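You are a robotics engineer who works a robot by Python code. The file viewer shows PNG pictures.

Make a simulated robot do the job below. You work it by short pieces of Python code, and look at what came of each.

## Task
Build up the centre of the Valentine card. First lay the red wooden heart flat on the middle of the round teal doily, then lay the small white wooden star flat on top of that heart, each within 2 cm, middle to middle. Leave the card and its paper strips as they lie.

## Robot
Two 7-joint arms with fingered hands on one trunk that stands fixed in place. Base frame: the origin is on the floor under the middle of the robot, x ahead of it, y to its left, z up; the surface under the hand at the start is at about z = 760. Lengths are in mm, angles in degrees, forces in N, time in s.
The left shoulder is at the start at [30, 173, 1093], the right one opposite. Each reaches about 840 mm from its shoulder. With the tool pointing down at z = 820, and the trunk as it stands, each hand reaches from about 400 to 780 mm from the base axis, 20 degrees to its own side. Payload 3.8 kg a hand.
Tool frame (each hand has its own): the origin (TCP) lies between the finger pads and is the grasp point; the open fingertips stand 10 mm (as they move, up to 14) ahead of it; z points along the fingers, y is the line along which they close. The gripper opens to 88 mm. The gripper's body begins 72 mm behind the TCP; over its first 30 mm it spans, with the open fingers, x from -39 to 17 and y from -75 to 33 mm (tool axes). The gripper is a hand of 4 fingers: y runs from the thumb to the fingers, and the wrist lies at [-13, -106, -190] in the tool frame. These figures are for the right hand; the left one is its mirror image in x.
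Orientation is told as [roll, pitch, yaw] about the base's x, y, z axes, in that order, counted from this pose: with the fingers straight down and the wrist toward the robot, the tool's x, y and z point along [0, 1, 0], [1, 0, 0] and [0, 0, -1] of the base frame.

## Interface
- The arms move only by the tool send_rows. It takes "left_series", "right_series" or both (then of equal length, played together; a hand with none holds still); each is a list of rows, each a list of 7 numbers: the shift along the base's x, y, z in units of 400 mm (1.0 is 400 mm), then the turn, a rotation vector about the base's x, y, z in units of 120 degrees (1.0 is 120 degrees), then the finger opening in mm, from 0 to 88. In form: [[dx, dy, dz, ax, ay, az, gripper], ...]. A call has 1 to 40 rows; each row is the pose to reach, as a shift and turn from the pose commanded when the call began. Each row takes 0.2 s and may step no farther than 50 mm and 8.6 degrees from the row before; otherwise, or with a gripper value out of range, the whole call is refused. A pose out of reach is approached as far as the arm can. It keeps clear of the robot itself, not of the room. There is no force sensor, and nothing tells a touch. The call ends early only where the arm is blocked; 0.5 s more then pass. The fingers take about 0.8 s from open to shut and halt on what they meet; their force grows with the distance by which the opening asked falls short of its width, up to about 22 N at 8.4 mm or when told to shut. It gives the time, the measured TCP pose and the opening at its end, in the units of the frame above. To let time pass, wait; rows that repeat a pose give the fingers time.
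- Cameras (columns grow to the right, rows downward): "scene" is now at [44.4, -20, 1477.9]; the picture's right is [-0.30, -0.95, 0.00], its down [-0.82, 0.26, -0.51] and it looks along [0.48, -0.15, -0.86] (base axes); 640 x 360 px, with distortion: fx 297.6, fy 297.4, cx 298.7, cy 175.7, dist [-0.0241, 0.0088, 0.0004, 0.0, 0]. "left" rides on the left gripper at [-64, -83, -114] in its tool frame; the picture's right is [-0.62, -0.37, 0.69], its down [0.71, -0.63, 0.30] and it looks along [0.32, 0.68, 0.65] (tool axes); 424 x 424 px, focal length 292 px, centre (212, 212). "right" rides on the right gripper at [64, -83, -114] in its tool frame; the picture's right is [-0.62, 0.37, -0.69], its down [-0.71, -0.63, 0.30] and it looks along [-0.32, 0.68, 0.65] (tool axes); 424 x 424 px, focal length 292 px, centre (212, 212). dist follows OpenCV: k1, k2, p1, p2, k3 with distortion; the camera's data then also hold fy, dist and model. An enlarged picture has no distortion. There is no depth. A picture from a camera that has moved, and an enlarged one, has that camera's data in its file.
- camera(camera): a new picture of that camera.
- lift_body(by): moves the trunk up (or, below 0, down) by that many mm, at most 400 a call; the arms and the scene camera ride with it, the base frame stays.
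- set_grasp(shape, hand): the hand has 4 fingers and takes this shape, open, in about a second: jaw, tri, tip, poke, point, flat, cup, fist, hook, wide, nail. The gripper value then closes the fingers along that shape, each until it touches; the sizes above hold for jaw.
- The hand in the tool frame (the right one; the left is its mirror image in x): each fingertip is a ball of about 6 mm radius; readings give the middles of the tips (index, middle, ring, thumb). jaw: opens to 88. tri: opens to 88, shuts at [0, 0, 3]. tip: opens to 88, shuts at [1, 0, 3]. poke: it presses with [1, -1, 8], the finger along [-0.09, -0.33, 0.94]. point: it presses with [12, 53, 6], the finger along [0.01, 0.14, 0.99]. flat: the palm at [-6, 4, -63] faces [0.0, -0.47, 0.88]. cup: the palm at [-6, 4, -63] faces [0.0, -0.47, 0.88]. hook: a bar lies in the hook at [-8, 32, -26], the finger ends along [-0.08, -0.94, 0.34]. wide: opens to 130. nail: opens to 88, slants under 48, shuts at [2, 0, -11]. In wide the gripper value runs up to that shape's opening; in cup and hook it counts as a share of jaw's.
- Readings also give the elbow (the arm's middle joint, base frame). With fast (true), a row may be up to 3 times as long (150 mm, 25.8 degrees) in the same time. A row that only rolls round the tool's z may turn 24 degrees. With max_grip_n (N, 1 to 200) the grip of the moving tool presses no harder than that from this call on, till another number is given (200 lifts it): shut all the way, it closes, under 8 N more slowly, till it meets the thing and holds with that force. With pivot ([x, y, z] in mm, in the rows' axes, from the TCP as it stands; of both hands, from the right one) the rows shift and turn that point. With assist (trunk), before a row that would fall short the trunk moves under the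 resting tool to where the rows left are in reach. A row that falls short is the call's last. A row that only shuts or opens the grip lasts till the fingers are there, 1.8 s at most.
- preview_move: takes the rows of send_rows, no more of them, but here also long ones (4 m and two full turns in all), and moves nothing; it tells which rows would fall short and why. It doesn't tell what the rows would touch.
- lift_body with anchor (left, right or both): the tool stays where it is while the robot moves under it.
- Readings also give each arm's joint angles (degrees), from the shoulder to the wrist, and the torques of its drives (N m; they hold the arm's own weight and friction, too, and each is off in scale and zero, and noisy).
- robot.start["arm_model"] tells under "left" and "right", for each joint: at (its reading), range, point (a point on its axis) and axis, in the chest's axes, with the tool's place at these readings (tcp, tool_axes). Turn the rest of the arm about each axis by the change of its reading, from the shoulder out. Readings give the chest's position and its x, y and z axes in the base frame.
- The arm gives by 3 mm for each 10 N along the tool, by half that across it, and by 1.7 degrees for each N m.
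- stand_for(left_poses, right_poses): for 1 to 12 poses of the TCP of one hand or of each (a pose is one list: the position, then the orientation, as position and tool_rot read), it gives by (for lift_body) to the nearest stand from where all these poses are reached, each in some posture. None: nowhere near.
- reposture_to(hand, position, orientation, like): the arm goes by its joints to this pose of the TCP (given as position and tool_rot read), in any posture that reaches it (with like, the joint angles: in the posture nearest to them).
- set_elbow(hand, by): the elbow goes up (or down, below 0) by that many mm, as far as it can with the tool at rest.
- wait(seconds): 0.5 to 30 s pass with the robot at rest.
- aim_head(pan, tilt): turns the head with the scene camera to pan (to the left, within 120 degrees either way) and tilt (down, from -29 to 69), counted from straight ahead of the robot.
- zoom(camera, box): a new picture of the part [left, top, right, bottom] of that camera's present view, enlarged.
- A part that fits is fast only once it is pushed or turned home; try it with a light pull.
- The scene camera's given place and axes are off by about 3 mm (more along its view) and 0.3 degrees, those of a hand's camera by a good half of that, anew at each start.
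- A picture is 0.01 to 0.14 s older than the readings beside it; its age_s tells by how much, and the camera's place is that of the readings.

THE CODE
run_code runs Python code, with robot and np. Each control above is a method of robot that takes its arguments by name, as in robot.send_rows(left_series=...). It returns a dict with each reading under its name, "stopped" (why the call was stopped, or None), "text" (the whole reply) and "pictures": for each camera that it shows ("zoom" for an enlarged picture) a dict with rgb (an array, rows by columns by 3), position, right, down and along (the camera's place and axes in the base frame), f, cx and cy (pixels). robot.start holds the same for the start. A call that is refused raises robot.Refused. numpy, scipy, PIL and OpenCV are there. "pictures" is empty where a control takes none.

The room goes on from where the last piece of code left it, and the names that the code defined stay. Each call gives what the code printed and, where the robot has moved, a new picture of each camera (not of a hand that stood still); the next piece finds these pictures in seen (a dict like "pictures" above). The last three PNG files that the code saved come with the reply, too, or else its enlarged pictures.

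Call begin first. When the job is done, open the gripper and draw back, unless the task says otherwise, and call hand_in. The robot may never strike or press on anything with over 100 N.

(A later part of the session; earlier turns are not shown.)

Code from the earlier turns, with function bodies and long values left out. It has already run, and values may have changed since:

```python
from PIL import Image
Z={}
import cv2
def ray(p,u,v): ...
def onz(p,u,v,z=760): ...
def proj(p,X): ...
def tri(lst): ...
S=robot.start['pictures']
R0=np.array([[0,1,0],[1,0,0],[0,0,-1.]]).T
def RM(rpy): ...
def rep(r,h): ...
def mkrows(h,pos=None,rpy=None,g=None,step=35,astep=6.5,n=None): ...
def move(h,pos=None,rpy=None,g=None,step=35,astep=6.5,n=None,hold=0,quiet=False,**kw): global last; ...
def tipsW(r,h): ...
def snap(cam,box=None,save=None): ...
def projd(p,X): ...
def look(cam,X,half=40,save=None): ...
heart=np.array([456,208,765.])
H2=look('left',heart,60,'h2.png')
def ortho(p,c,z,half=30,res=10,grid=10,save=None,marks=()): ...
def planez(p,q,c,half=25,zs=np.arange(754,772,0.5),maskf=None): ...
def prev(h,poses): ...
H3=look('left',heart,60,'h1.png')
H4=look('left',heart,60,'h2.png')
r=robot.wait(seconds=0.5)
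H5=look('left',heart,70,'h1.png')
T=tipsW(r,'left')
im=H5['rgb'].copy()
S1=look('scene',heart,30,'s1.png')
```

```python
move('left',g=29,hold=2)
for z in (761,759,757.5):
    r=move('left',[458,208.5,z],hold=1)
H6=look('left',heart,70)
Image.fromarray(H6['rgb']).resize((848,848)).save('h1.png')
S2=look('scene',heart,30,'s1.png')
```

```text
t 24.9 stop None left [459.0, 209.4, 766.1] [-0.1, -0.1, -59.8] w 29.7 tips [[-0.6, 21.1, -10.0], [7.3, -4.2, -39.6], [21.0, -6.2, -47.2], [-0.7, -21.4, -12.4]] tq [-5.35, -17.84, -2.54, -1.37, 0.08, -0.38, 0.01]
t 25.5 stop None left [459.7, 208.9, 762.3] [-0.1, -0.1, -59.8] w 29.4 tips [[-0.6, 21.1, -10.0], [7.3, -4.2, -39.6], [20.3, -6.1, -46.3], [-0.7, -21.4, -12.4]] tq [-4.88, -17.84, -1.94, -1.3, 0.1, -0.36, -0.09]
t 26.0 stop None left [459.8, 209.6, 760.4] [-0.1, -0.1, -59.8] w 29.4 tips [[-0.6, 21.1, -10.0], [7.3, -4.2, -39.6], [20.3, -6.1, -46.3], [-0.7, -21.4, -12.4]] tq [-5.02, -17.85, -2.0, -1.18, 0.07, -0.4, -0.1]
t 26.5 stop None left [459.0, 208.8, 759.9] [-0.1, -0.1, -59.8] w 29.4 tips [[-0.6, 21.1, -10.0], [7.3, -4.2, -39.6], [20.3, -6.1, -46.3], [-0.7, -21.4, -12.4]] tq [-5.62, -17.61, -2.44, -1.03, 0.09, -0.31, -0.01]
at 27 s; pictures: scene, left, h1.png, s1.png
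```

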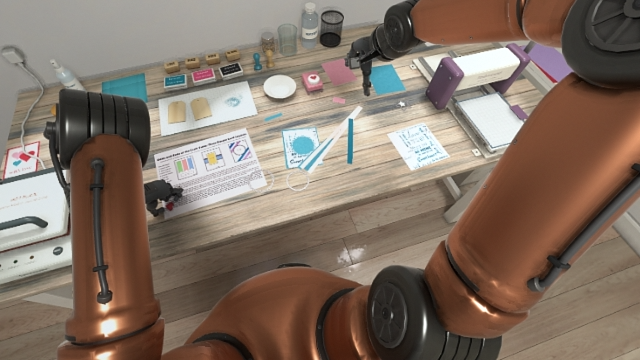

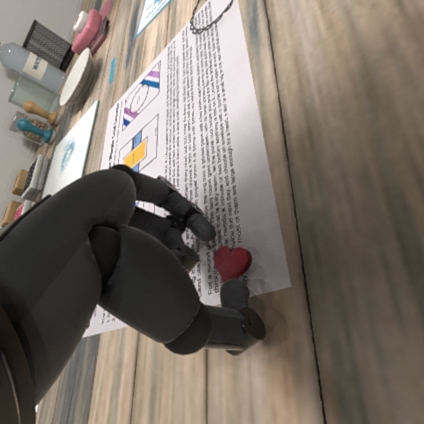

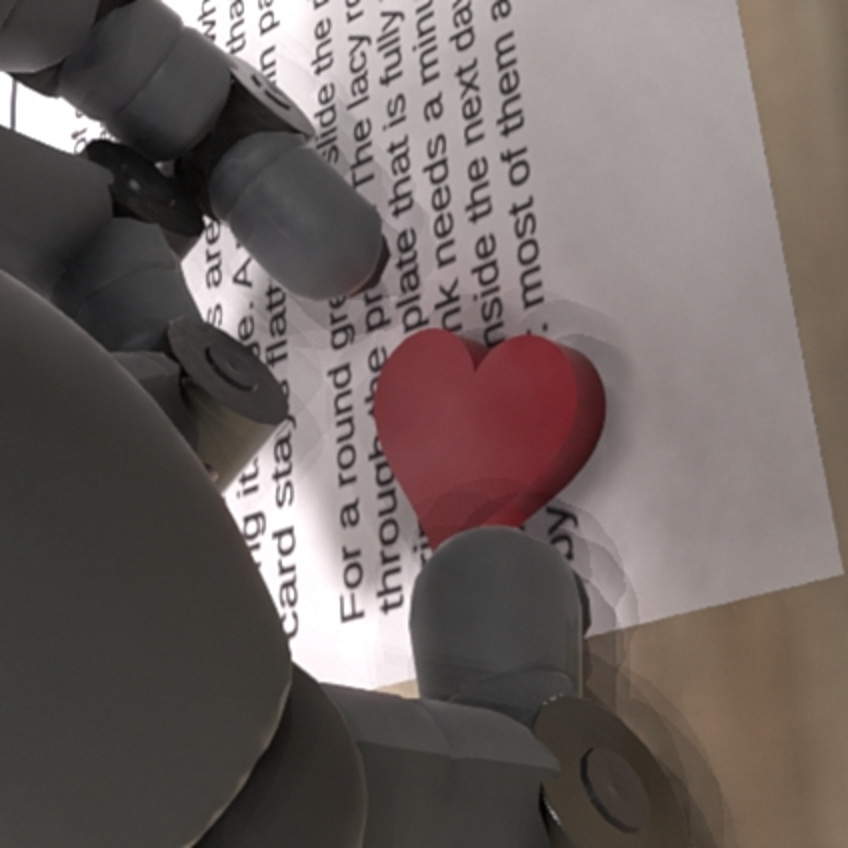

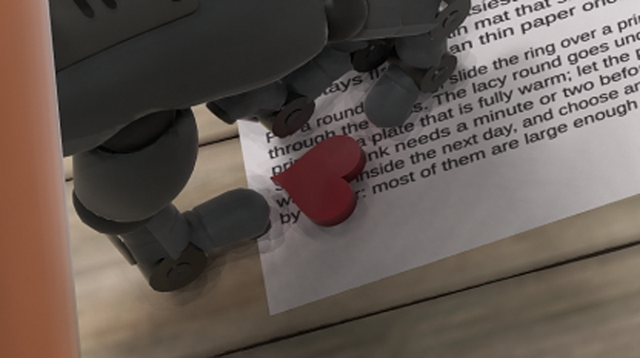

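```python
for z in (756,754.5):
    r=move('left',[457.7,208.3,z],hold=1)
H7=look('left',heart,70)
Image.fromarray(H7['rgb']).resize((848,848)).save('h1.png')
S2=look('scene',heart,30,'s1.png')
```

```text
t 27.0 stop None left [459.6, 209.4, 757.1] [-0.1, -0.1, -59.8] w 29.4 tips [[-0.6, 21.1, -10.0], [7.3, -4.2, -39.6], [20.3, -6.1, -46.3], [-0.7, -21.4, -12.4]] tq [-5.19, -17.97, -2.19, -1.21, 0.06, -0.37, -0.04]
t 27.5 stop None left [459.4, 207.8, 755.2] [-0.1, -0.1, -59.8] w 29.5 tips [[-0.6, 21.1, -10.0], [7.3, -4.2, -39.6], [20.3, -6.1, -46.3], [-0.7, -21.4, -12.4]] tq [-4.6, -17.25, -2.13, -0.74, -0.09, -0.21, 0.0]
at 28 s; pictures: scene, left, h1.png, s1.png
```

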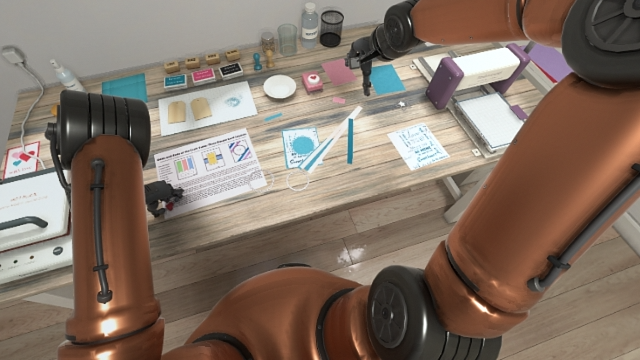

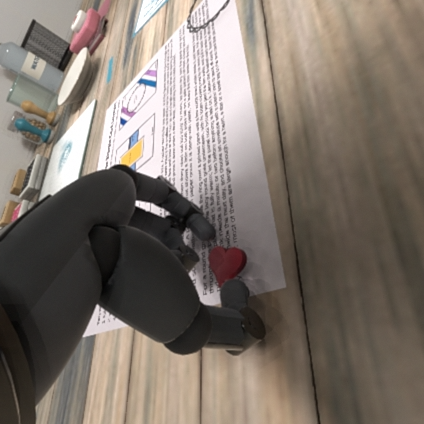

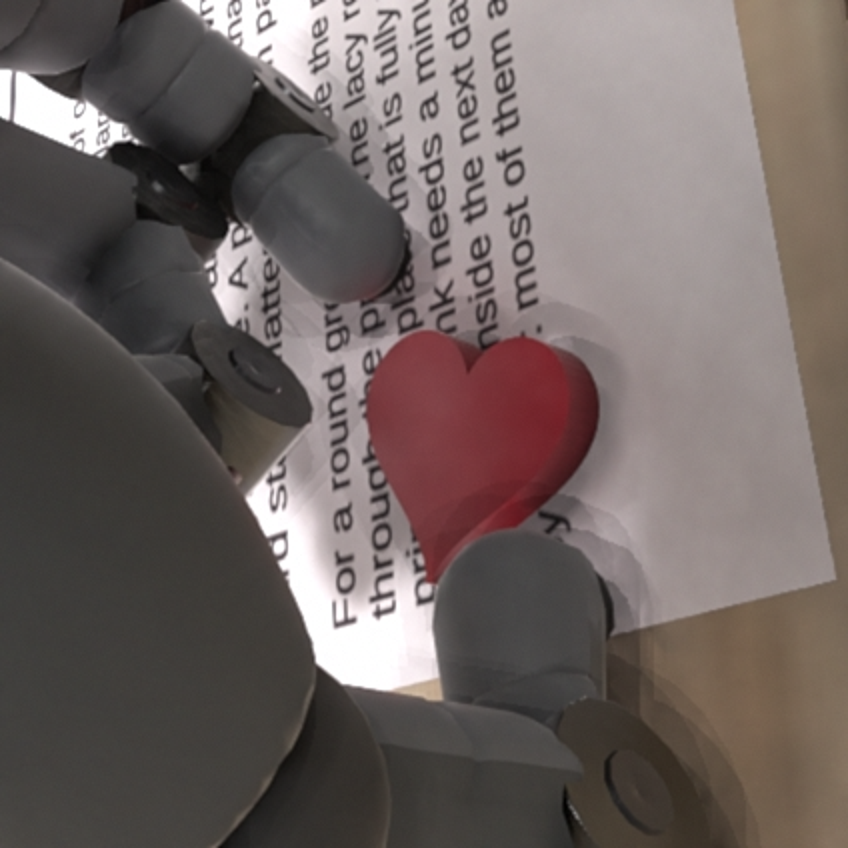

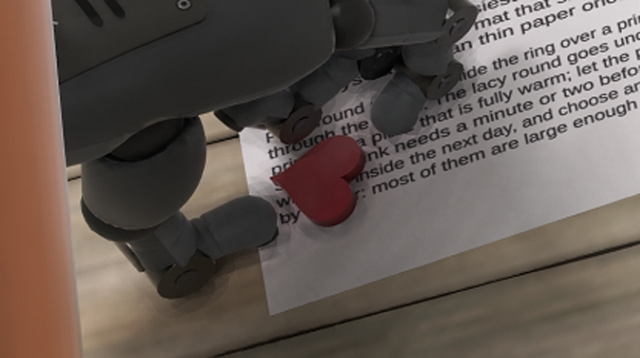

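```python
r=move('left',[457.5,208.3,753.5],hold=1)
r=move('left',g=0,max_grip_n=5)
r=move('left',g=0,n=2)
H8=look('left',heart,70)
Image.fromarray(H8['rgb']).resize((848,848)).save('h1.png')
S2=look('scene',heart,30,'s1.png')
```

```text
t 28.0 stop None left [459.1, 207.9, 754.9] [0.0, -0.2, -59.8] w 30.0 tips [[-0.4, 21.5, -10.9], [7.3, -4.2, -39.6], [20.3, -6.1, -46.3], [-0.7, -21.4, -12.4]] tq [-4.53, -16.62, -2.41, -0.4, -0.22, -0.14, -0.05]
t 29.1 stop None left [458.4, 208.6, 755.9] [-0.1, -0.1, -59.8] w 16.0 tips [[-1.9, 13.0, -11.3], [7.0, -2.3, -41.2], [20.8, -5.9, -47.2], [-2.1, -16.7, -10.3]] tq [-4.49, -16.45, -2.06, -1.05, -0.05, -0.13, -0.03]
t 29.8 stop None left [458.4, 208.8, 755.8] [-0.1, -0.1, -59.8] w 15.6 tips [[-1.9, 13.0, -11.3], [6.7, -2.5, -46.3], [21.8, -6.1, -52.1], [-3.4, -16.0, -12.4]] tq [-4.55, -16.52, -2.44, -1.13, -0.13, -0.13, -0.04]
at 31 s; pictures: scene, left, h1.png, s1.png
```

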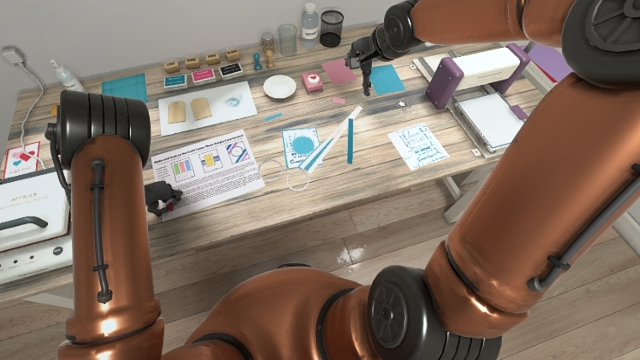

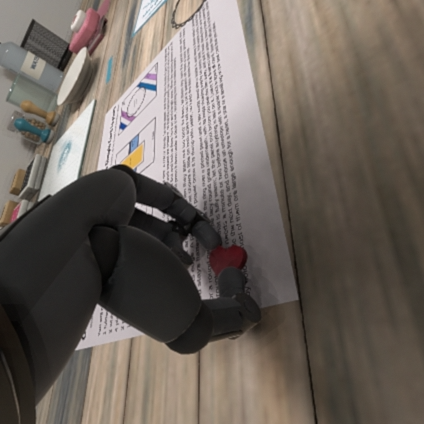

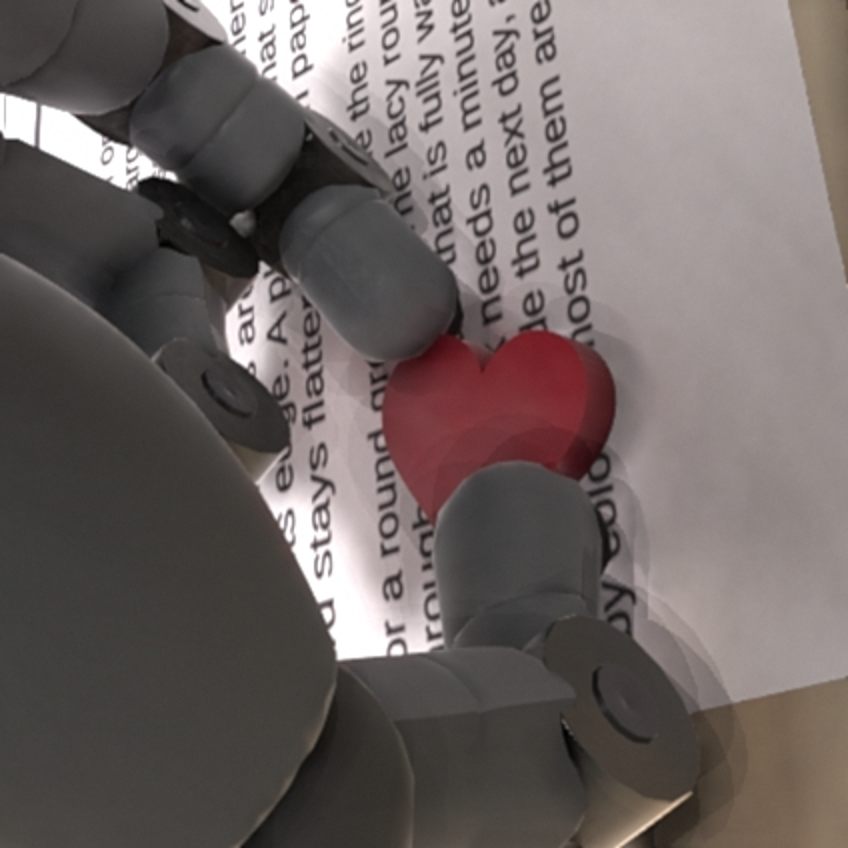

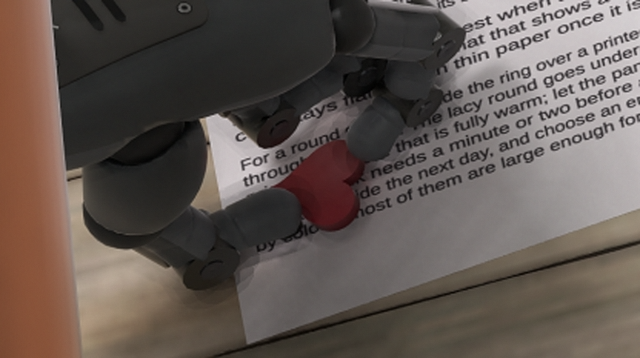

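```python
r=move('left',[457.5,208.3,761],step=4)
r=move('left',[457.5,208.3,793],step=8)
T=tipsW(r,'left');mid=(T[0]+T[3])/2
H9=look('left',mid,70)
Image.fromarray(H9['rgb']).resize((848,848)).save('h1.png')
S3=look('scene',mid,30,'s1.png')
```

```text
t 32.6 stop None left [457.9, 209.8, 762.8] [0.0, -0.1, -59.8] w 15.3 tips [[-2.4, 12.7, -8.9], [7.0, -2.1, -47.4], [21.2, -4.5, -52.2], [-3.4, -16.0, -12.4]] tq [-5.16, -18.09, -2.64, -1.55, -0.03, -0.41, 0.06]
t 33.8 stop None left [458.1, 209.9, 793.3] [-0.1, -0.1, -59.8] w 15.3 tips [[-2.4, 12.7, -8.9], [7.0, -2.1, -47.4], [21.2, -4.5, -52.2], [-3.4, -16.0, -12.4]] tq [-5.07, -17.5, -2.41, -1.27, 0.0, -0.38, -0.02]
at 34 s; pictures: scene, left, h1.png, s1.png
```

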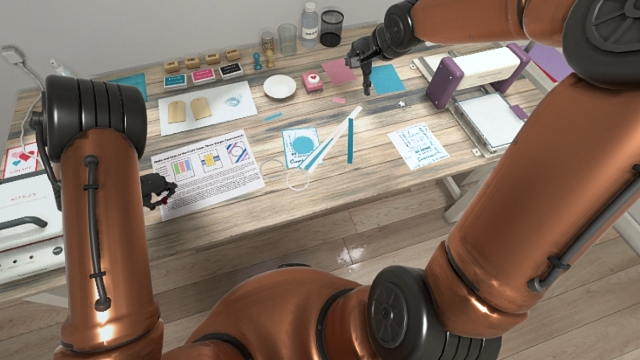

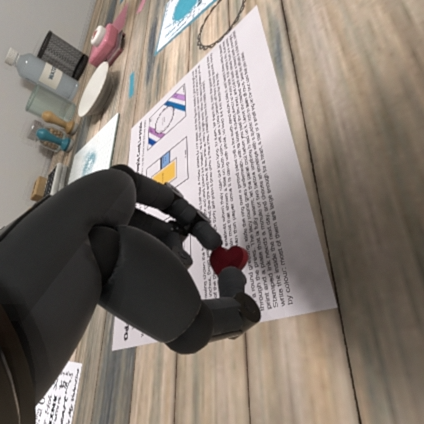

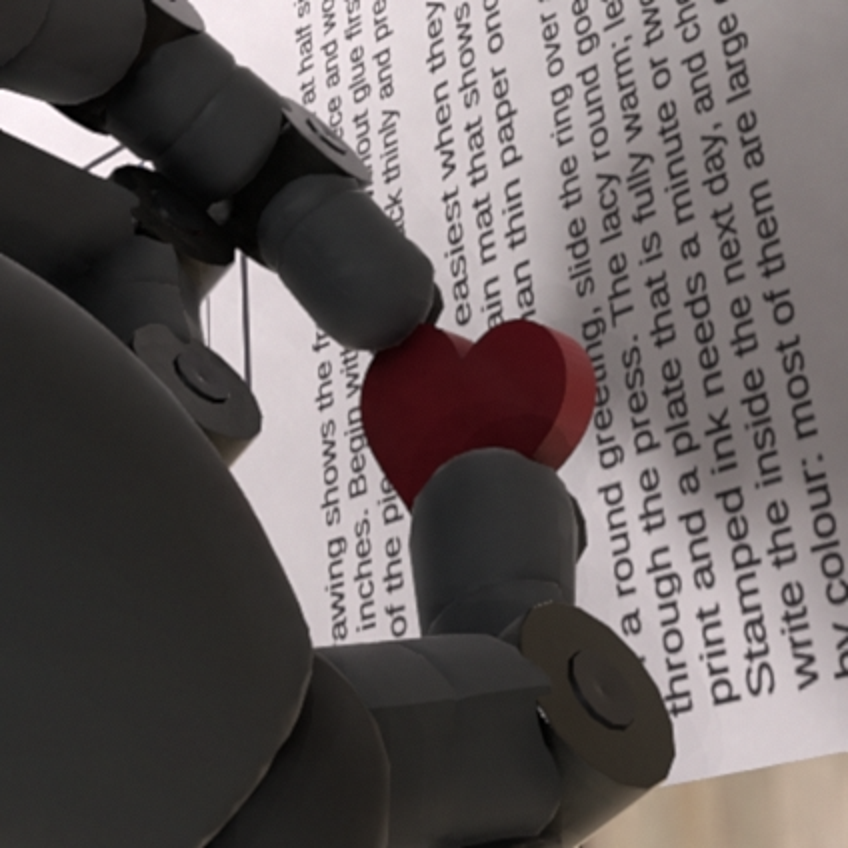

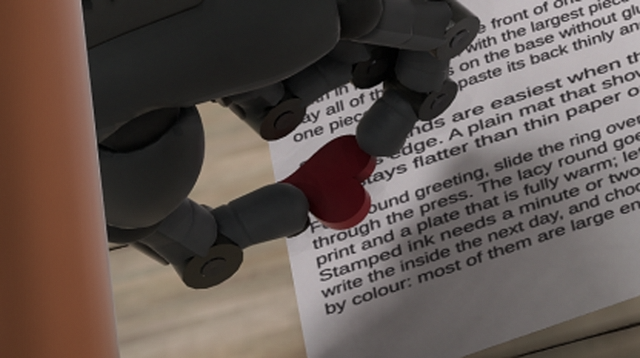

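```python
Sc=S['scene']
for u,v in [(425,95),(440,109),(449,57),(465,77)]: print((u,v),onz(Sc,u,v,760),onz(Sc,u,v,860))
r=robot.set_grasp(shape='nail',hand='right')
move('right',[540,-480,1000],g=34)
move('left',[458,208,840],step=15)
move('left',[530,-100,850],[0,0,-15],step=25,astep=4)
```

```text
(425, 95) [ 620.1 -642.   760. ] [ 539.9 -555.3  860. ]
(440, 109) [ 549.9 -657.1  760. ] [ 479.4 -568.4  860. ]
(449, 57) [ 767.2 -826.2  760. ] [ 666.5 -713.9  860. ]
(465, 77) [ 656.9 -822.   760. ] [ 571.6 -710.3  860. ]
t 36.4 stop None right [539.1, -480.5, 999.5] [0.2, 0.1, -0.1] w 33.1 tips [[1.5, 23.7, -9.6], [-7.1, -3.1, -40.2], [-20.8, -5.9, -47.6], [1.1, -22.5, -11.3]] tq [-5.56, -14.59, 3.65, -4.0, 0.0, -0.69, 0.18]
t 37.6 stop None left [458.9, 208.8, 841.2] [0.2, 0.0, -59.9] w 15.2 tips [[-2.4, 12.7, -8.9], [7.0, -2.1, -47.4], [21.2, -4.5, -52.2], [-3.4, -16.0, -12.4]] tq [-5.02, -15.77, -2.28, -1.67, 0.03, -0.41, -0.02]
t 40.8 stop None left [531.0, -100.3, 852.9] [0.1, 0.0, -15.0] w 15.2 tips [[-2.4, 12.7, -8.9], [7.0, -2.1, -47.4], [21.2, -4.5, -52.2], [-3.4, -16.0, -12.4]] tq [-4.12, -20.24, -1.35, -2.95, -0.16, -0.11, -0.04]
at 41 s; pictures: scene, right, left
```

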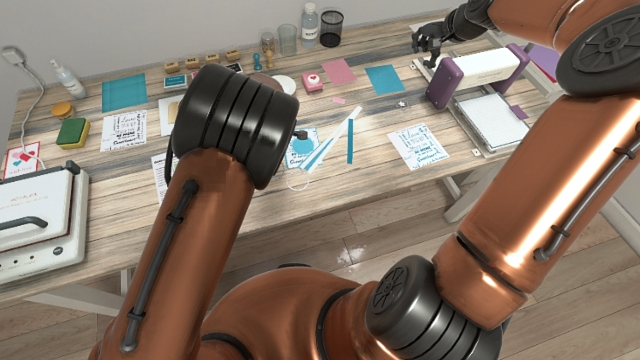

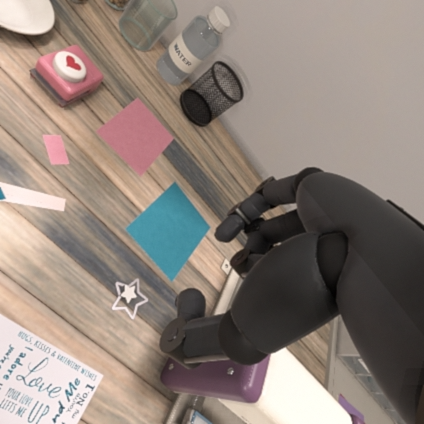

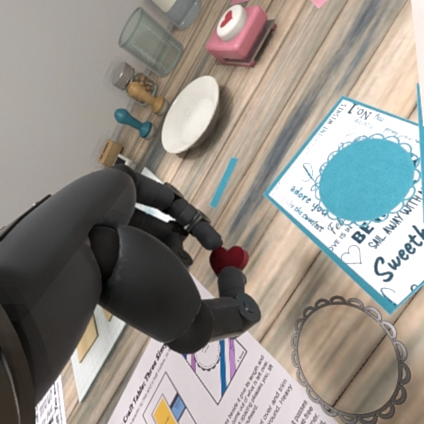

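```python
doily=np.array([542,-188,761.])
robot.wait(seconds=0.5)
D1=look('left',doily,100)
move('left',[515,-185,830],[0,0,10],step=20,astep=4)
robot.wait(seconds=0.5)
D2=look('left',doily,110)
D2f=snap('left')
print(np.round(planez(D1,Z['card'],doily,45,np.arange(756,768,2)),2))
Image.fromarray(np.hstack([ortho(p,doily,761,70,4,20) for p in (D1,D2,Z['card'])])).save('o.png')
```

```text
t 43.1 stop None left [515.3, -185.1, 831.1] [0.0, 0.0, 9.9] w 15.2 tips [[-2.4, 12.7, -8.9], [7.0, -2.1, -47.4], [21.2, -4.5, -52.2], [-3.4, -16.0, -12.4]] tq [-4.09, -22.96, -1.16, -2.48, -0.28, -0.05, -0.05]
[[756.    0.6  -2.8   0.7]
 [758.    0.   -2.6   0.7]
 [760.   -0.1  -2.6   0.4]
 [762.   -0.8  -2.4   0.3]
 [764.   -0.4  -1.8   0.2]
 [766.   -0.2  -1.8   0.1]]
at 44 s; pictures: scene, left, o.png
```

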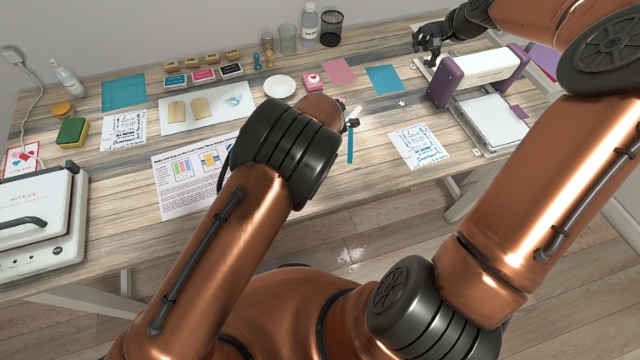

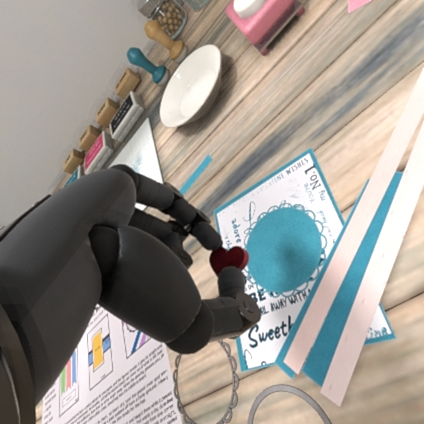

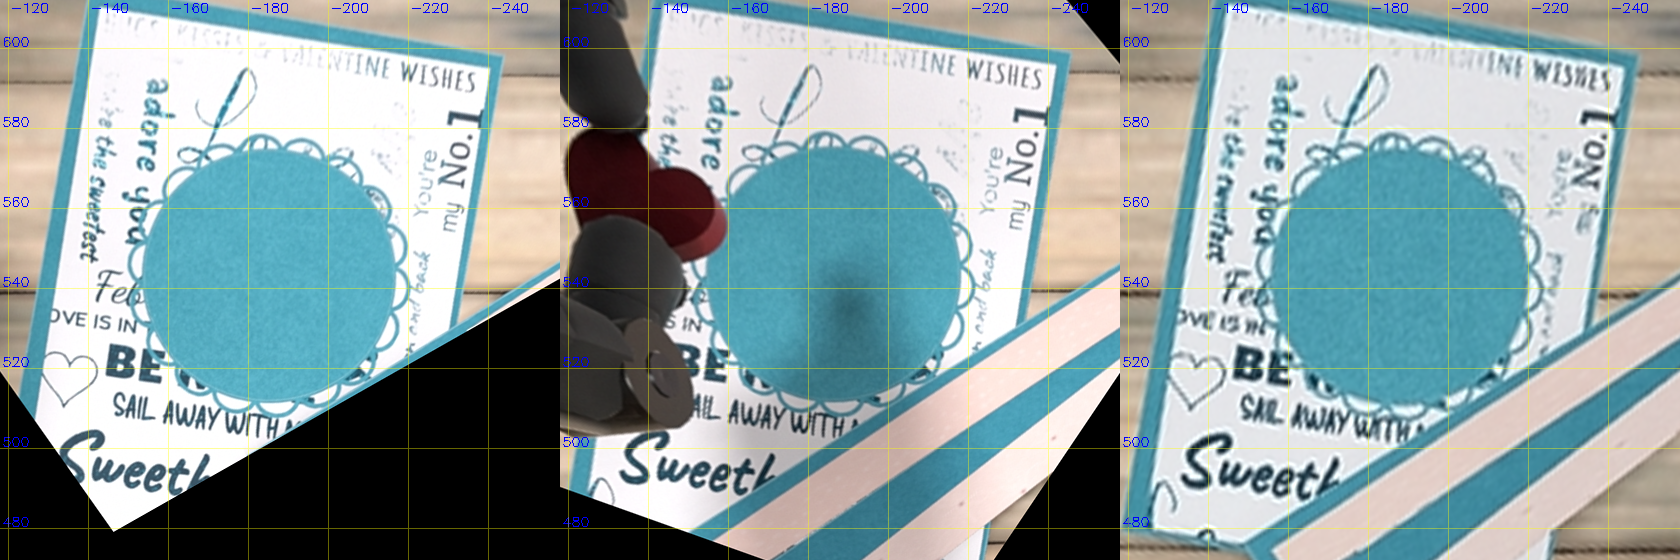

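```python
def toTool(X,pos,rpy): return (np.array(X)-np.array(pos))@(RM(rpy).as_matrix()@R0)
pos=[458.1,209.9,793.3];rpy=[-0.1,-0.1,-59.8]
for n,a,b in [('knuckle cap',(213,270),(600,688)),('thumb tip',(284,207),(492,530)),('index tip',(381,132),(378,292)),('notch',(349,181),(463,359)),('lobe',(345,219),(560,410))]:
    X,e=tri([(S3,*a),(H9,b[0]/2,b[1]/2)]);print(n,X,e,toTool(X,pos,rpy))
Image.fromarray(np.hstack([ortho(p,[455,209],798.5,25,9,10) for p in (H9,S3)])).save('o.png')
Image.fromarray(np.hstack([ortho(p,[455,209],764,25,9,10) for p in (H8,S2)])).save('o2.png')
print(np.round(planez(D1,D2,[590,-200],14,np.arange(756,768,2)),2))
```

```text
knuckle cap [433.9 233.1 810.8] [0.27, 0.27] [ -9.3 -32.2 -17.5]
thumb tip [450.1 219.1 802.4] [0.62, 0.62] [ -2.3 -11.9  -9.1]
index tip [464.1 195.7 800.9] [0.97, 0.97] [-2.  15.2 -7.6]
notch [453.3 204.3 801.3] [0.47, 0.47] [-7.   2.5 -8. ]
lobe [447.7 208.3 795. ] [0.06, 0.06] [-9.8 -3.8 -1.7]
[[756.    0.7   1.9   1. ]
 [758.    0.8   0.6   1.1]
 [760.    0.8  -0.7   1. ]
 [762.    0.7  -1.9   0.9]
 [764.    0.7  -3.2   0.8]
 [766.    0.6  -4.4   0.8]]
at 44 s; pictures: o.png, o2.png
```

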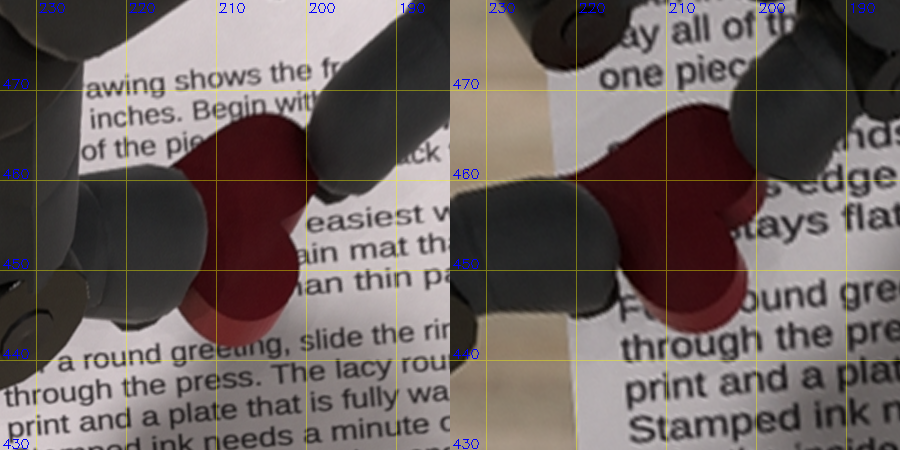

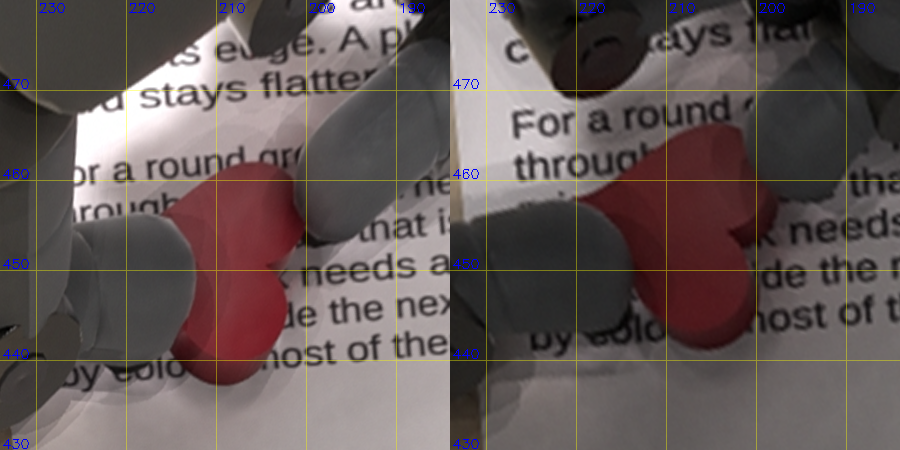

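```python
move('left',[542.5,-181.5,815],[0,0,35],step=15,astep=4)
move('left',[542.5,-181.5,773],step=8)
r=robot.wait(seconds=0.5);rep(r,'left');print(r['left_joint angles'],r['left_elbow'])
D3=look('left',doily,90)
Image.fromarray(D3['rgb']).resize((848,848)).save('h1.png')
zt=r['left_position'][2]+8
Image.fromarray(np.hstack([ortho(D3,doily,z,45,7,10) for z in (761,zt)])).save('o.png')
```

```text
t 45.4 stop None left [543.9, -179.4, 815.1] [-0.3, -0.2, 34.9] w 15.1 tips [[-2.4, 12.7, -8.9], [7.0, -2.1, -47.4], [21.2, -4.5, -52.2], [-3.4, -16.0, -12.4]] tq [-4.32, -24.14, -0.82, -3.35, -0.39, 0.05, -0.04]
t 46.9 stop None left [543.3, -180.7, 774.1] [-0.3, -0.1, 34.8] w 15.1 tips [[-2.4, 12.7, -8.9], [7.0, -2.1, -47.4], [21.2, -4.5, -52.2], [-3.4, -16.0, -12.4]] tq [-4.46, -24.41, -1.04, -2.83, -0.42, -0.02, -0.05]
t 47.4 stop None left [543.2, -180.7, 774.2] [-0.3, -0.1, 34.8] w 15.1 tips [[-2.4, 12.7, -8.9], [7.0, -2.1, -47.4], [21.2, -4.5, -52.2], [-3.4, -16.0, -12.4]] tq [-4.49, -24.96, -0.58, -3.08, -0.44, 0.0, -0.03]
[-49.4, 95.4, -25.5, 47.7, -32.0, 51.3, 102.4] [248.4, -64.9, 1112.2]
at 47 s; pictures: scene, left, h1.png, o.png
```

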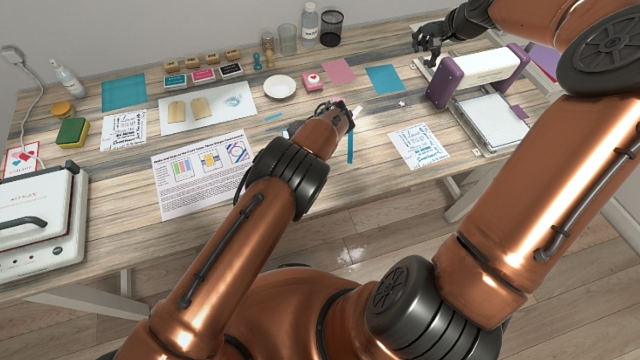

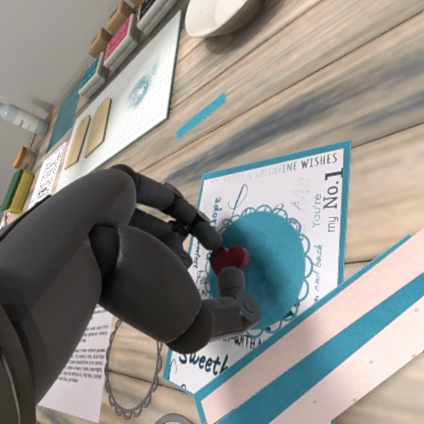

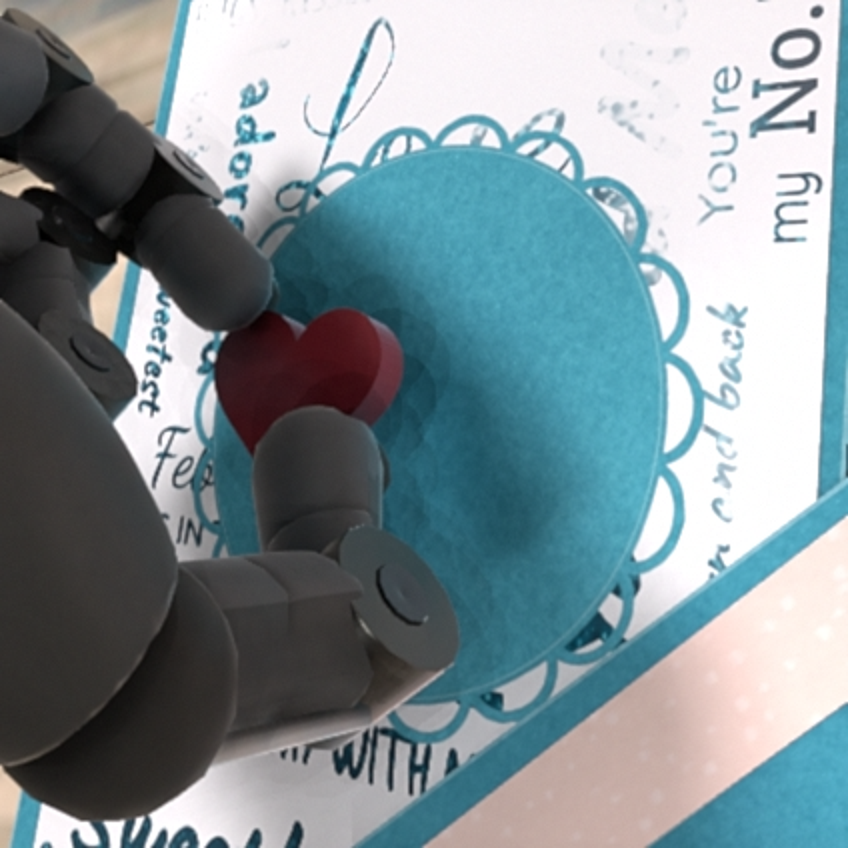

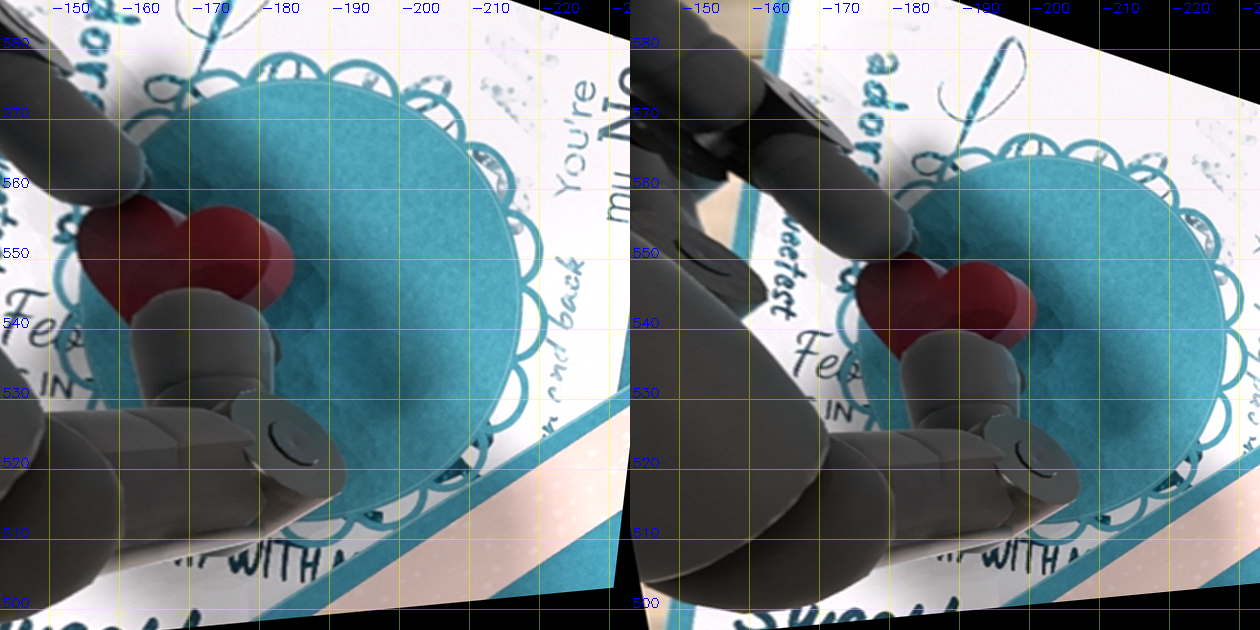

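```python
ims=[]
box=[190,220,270,300]
for z in (764,761,759):
    r=move('left',[543,-181.8,z],step=4,hold=1)
    ims.append(snap('left',box)['rgb'])
Image.fromarray(np.hstack(ims)).save('h1.png')
```

```text
t 48.3 stop None left [543.7, -181.0, 765.5] [-0.3, -0.1, 34.8] w 15.1 tips [[-2.4, 12.7, -8.9], [7.0, -2.1, -47.4], [21.2, -4.5, -52.2], [-3.4, -16.0, -12.4]] tq [-4.77, -24.76, -0.92, -3.32, -0.42, -0.11, -0.01]
t 48.9 stop None left [543.8, -180.9, 762.1] [-0.3, -0.1, 34.8] w 15.1 tips [[-2.4, 12.7, -8.9], [7.0, -2.1, -47.4], [21.2, -4.5, -52.2], [-3.4, -16.0, -12.4]] tq [-4.1, -23.86, -1.14, -3.32, -0.51, -0.09, -0.04]
t 49.4 stop None left [543.1, -180.7, 760.1] [-0.3, -0.1, 34.8] w 15.1 tips [[-2.4, 12.7, -8.9], [7.0, -2.1, -47.4], [21.2, -4.5, -52.2], [-3.4, -16.0, -12.4]] tq [-4.89, -25.29, -1.09, -3.21, -0.44, -0.05, 0.0]
at 49 s; pictures: scene, left, h1.png
```

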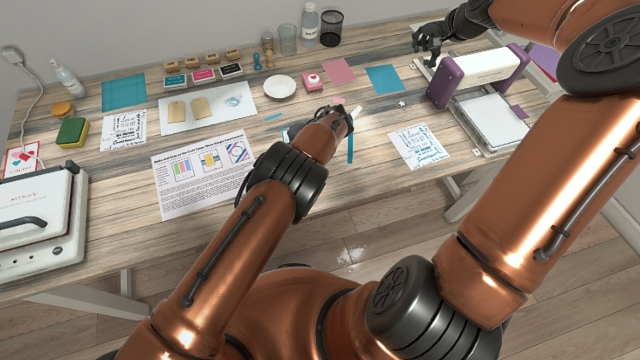

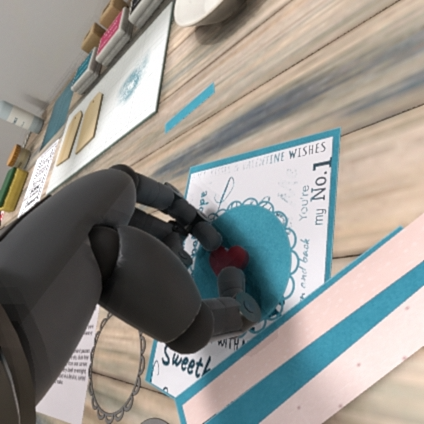

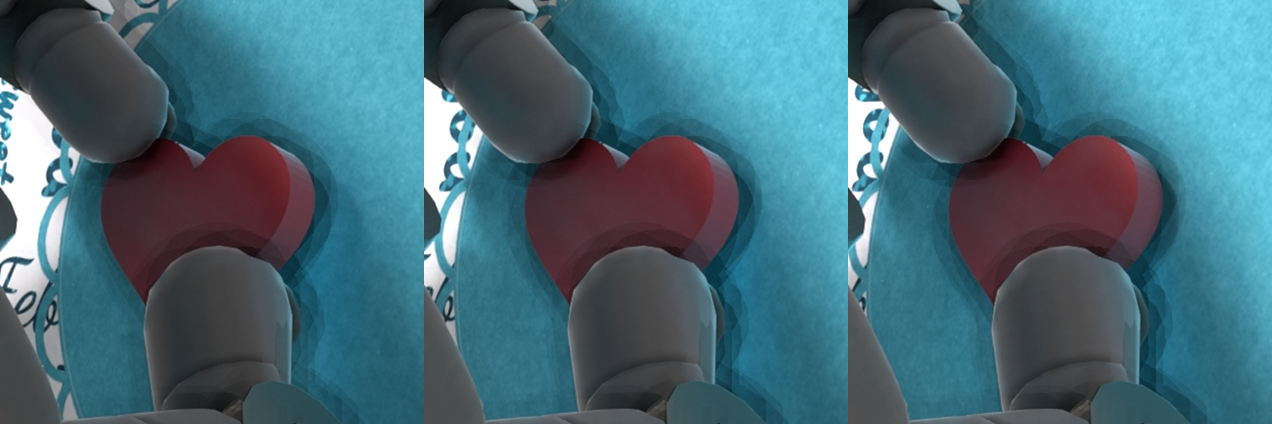

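```python
ims=[]
r=move('left',[543,-181.8,757.5],hold=1)
ims.append(snap('left',box)['rgb'])
r=move('left',g=22,hold=2)
ims.append(snap('left',box)['rgb'])
r=move('left',g=28,hold=2)
ims.append(snap('left',box)['rgb'])
Image.fromarray(np.hstack(ims)).save('h1.png')
```

```text
t 50.0 stop None left [544.0, -179.5, 757.2] [-0.3, -0.1, 34.8] w 15.1 tips [[-2.4, 12.7, -8.9], [7.0, -2.1, -47.4], [21.2, -4.5, -52.2], [-3.4, -16.0, -12.4]] tq [-5.26, -25.49, -1.26, -3.18, -0.51, -0.11, 0.01]
t 51.5 stop None left [544.0, -179.7, 757.3] [-0.3, -0.1, 34.8] w 22.0 tips [[-3.0, 17.1, -9.4], [7.0, -2.9, -39.7], [21.2, -5.9, -47.1], [-2.2, -17.8, -12.0]] tq [-4.49, -24.29, -1.09, -3.39, -0.49, -0.05, -0.03]
t 52.5 stop None left [544.0, -179.7, 757.3] [-0.3, -0.1, 34.8] w 28.4 tips [[-0.9, 19.9, -10.4], [7.0, -2.9, -39.7], [21.2, -5.9, -47.1], [-0.9, -21.5, -12.1]] tq [-4.54, -24.33, -1.14, -3.44, -0.45, -0.03, -0.05]
at 53 s; pictures: scene, left, h1.png
```

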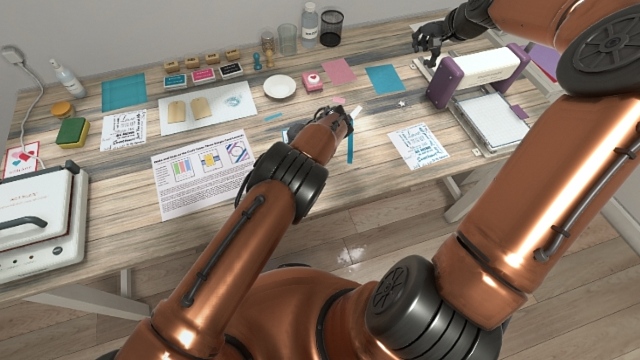

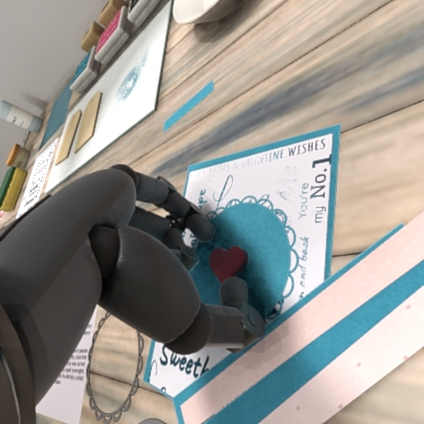

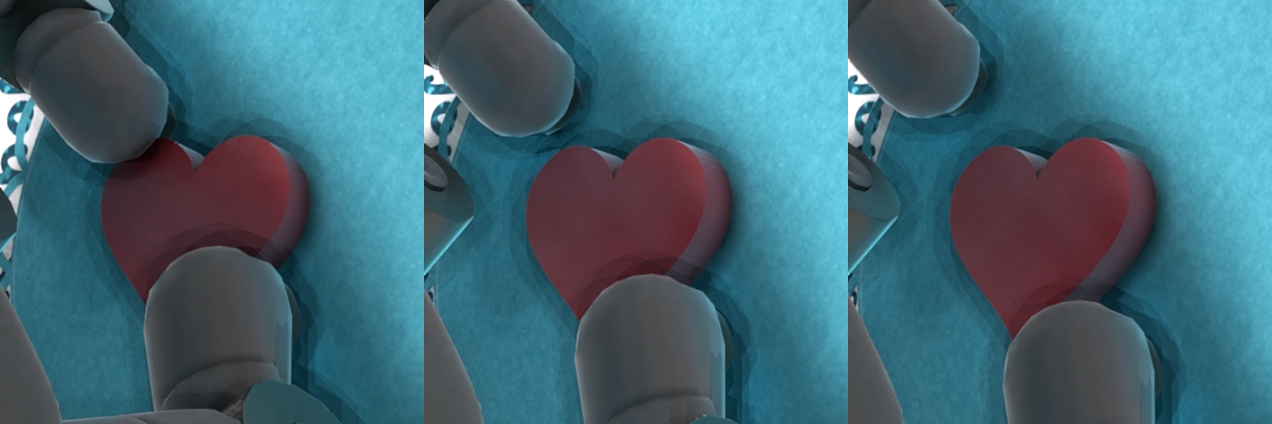

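```python
move('left',[543,-181.8,790],step=8)
robot.wait(seconds=0.5)
D4=look('left',doily,90)
move('left',[543,-181.8,870],step=25)
move('left',[520,160,950],[0,0,0],step=35,astep=5)
D5=snap('scene',[260,100,380,200])
Image.fromarray(np.hstack([ortho(p,doily,z,45,6,10) for p,z in ((D4,761),(D4,765),(D5,765))])).save('o.png')
Image.fromarray(np.vstack([Z['card']['rgb'],D5['rgb']])).save('cmp.png')
```

```text
t 53.8 stop None left [543.2, -182.0, 790.5] [-0.4, -0.1, 34.8] w 28.4 tips [[-0.9, 19.9, -10.4], [7.0, -2.9, -39.7], [21.2, -5.9, -47.1], [-0.9, -21.5, -12.1]] tq [-4.69, -23.63, -1.0, -3.32, -0.43, 0.01, -0.07]
t 55.5 stop None left [544.4, -180.2, 868.8] [-0.4, -0.1, 34.8] w 28.4 tips [[-0.9, 19.9, -10.4], [7.0, -2.9, -39.7], [21.2, -5.9, -47.1], [-0.9, -21.5, -12.1]] tq [-4.92, -24.56, -0.92, -3.03, -0.41, 0.01, -0.06]
t 58.2 stop None left [521.3, 162.3, 951.5] [0.1, 0.0, -0.1] w 28.4 tips [[-0.9, 19.9, -10.4], [7.0, -2.9, -39.7], [21.2, -5.9, -47.1], [-0.9, -21.5, -12.1]] tq [-4.71, -12.32, -0.32, -3.1, -0.07, -0.28, -0.02]
at 58 s; pictures: scene, left, o.png, cmp.png
```

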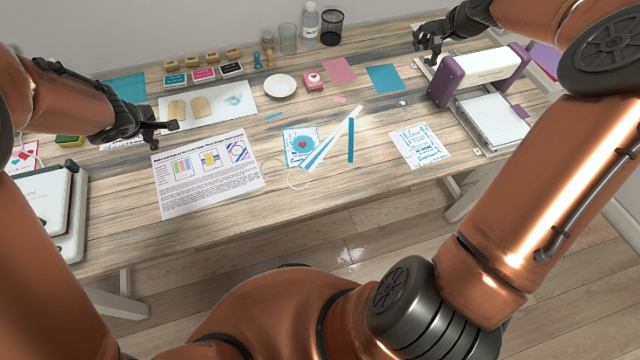

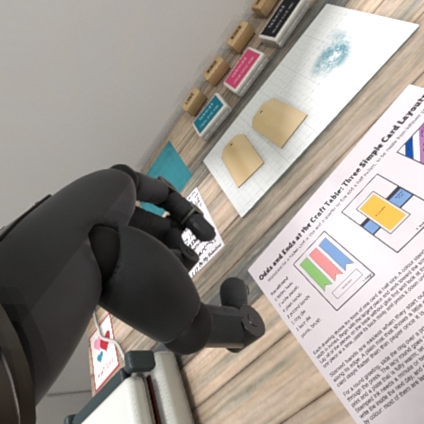

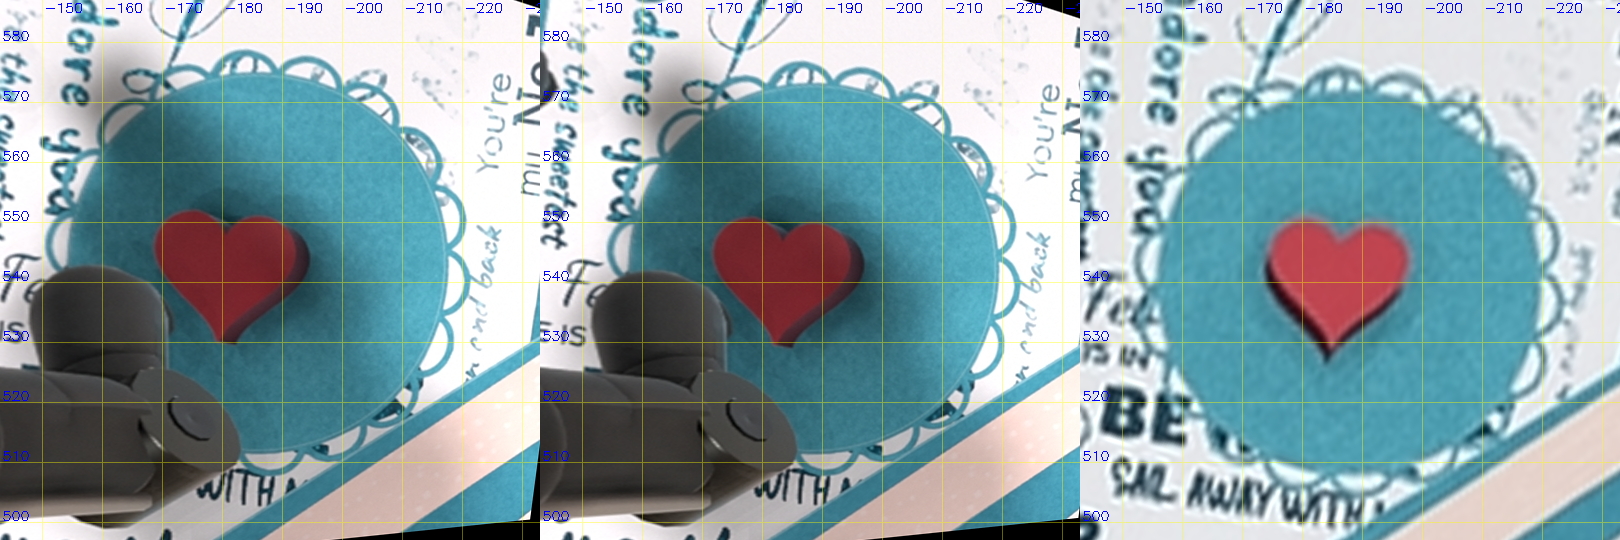

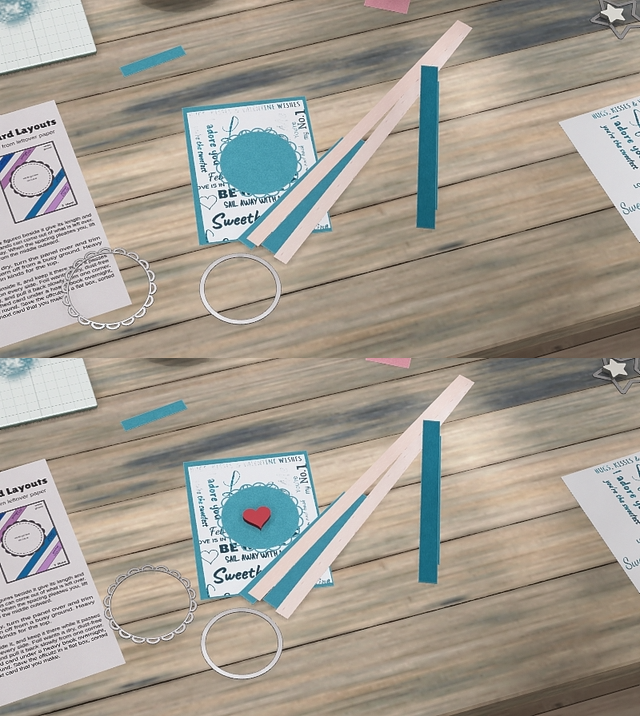

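```python
print('before',onz(Z['card'],110,288),'after',onz(D5,150,246))
print('plain ring before',onz(Z['card'],240,288),'after',onz(D5,242,643-358))
print('sheet corner before',onz(Z['card'],131,304),onz(Z['card'],54,100),'after',onz(D5,124,663-358),onz(D5,44,460-358))
L1=snap('scene',[235,150,315,200])
c=[470,-70]
Image.fromarray(np.hstack([ortho(p,c,760,80,5,20) for p in (Z['card'],L1)])).save('o.png')
Image.fromarray(L1['rgb']).resize((1280,716)).save('l1.png')
```

```text
before [462.7 -41.5 760. ] after [487.6 -80.3 760. ]
plain ring before [ 432.7 -137.9  760. ] after [ 432.2 -139.2  760. ]
sheet corner before [444.1 -53.6 760. ] [659.1 -39.3 760. ] after [442.2 -47.8 760. ] [655.4 -30.3 760. ]
at 58 s; pictures: o.png, l1.png
```

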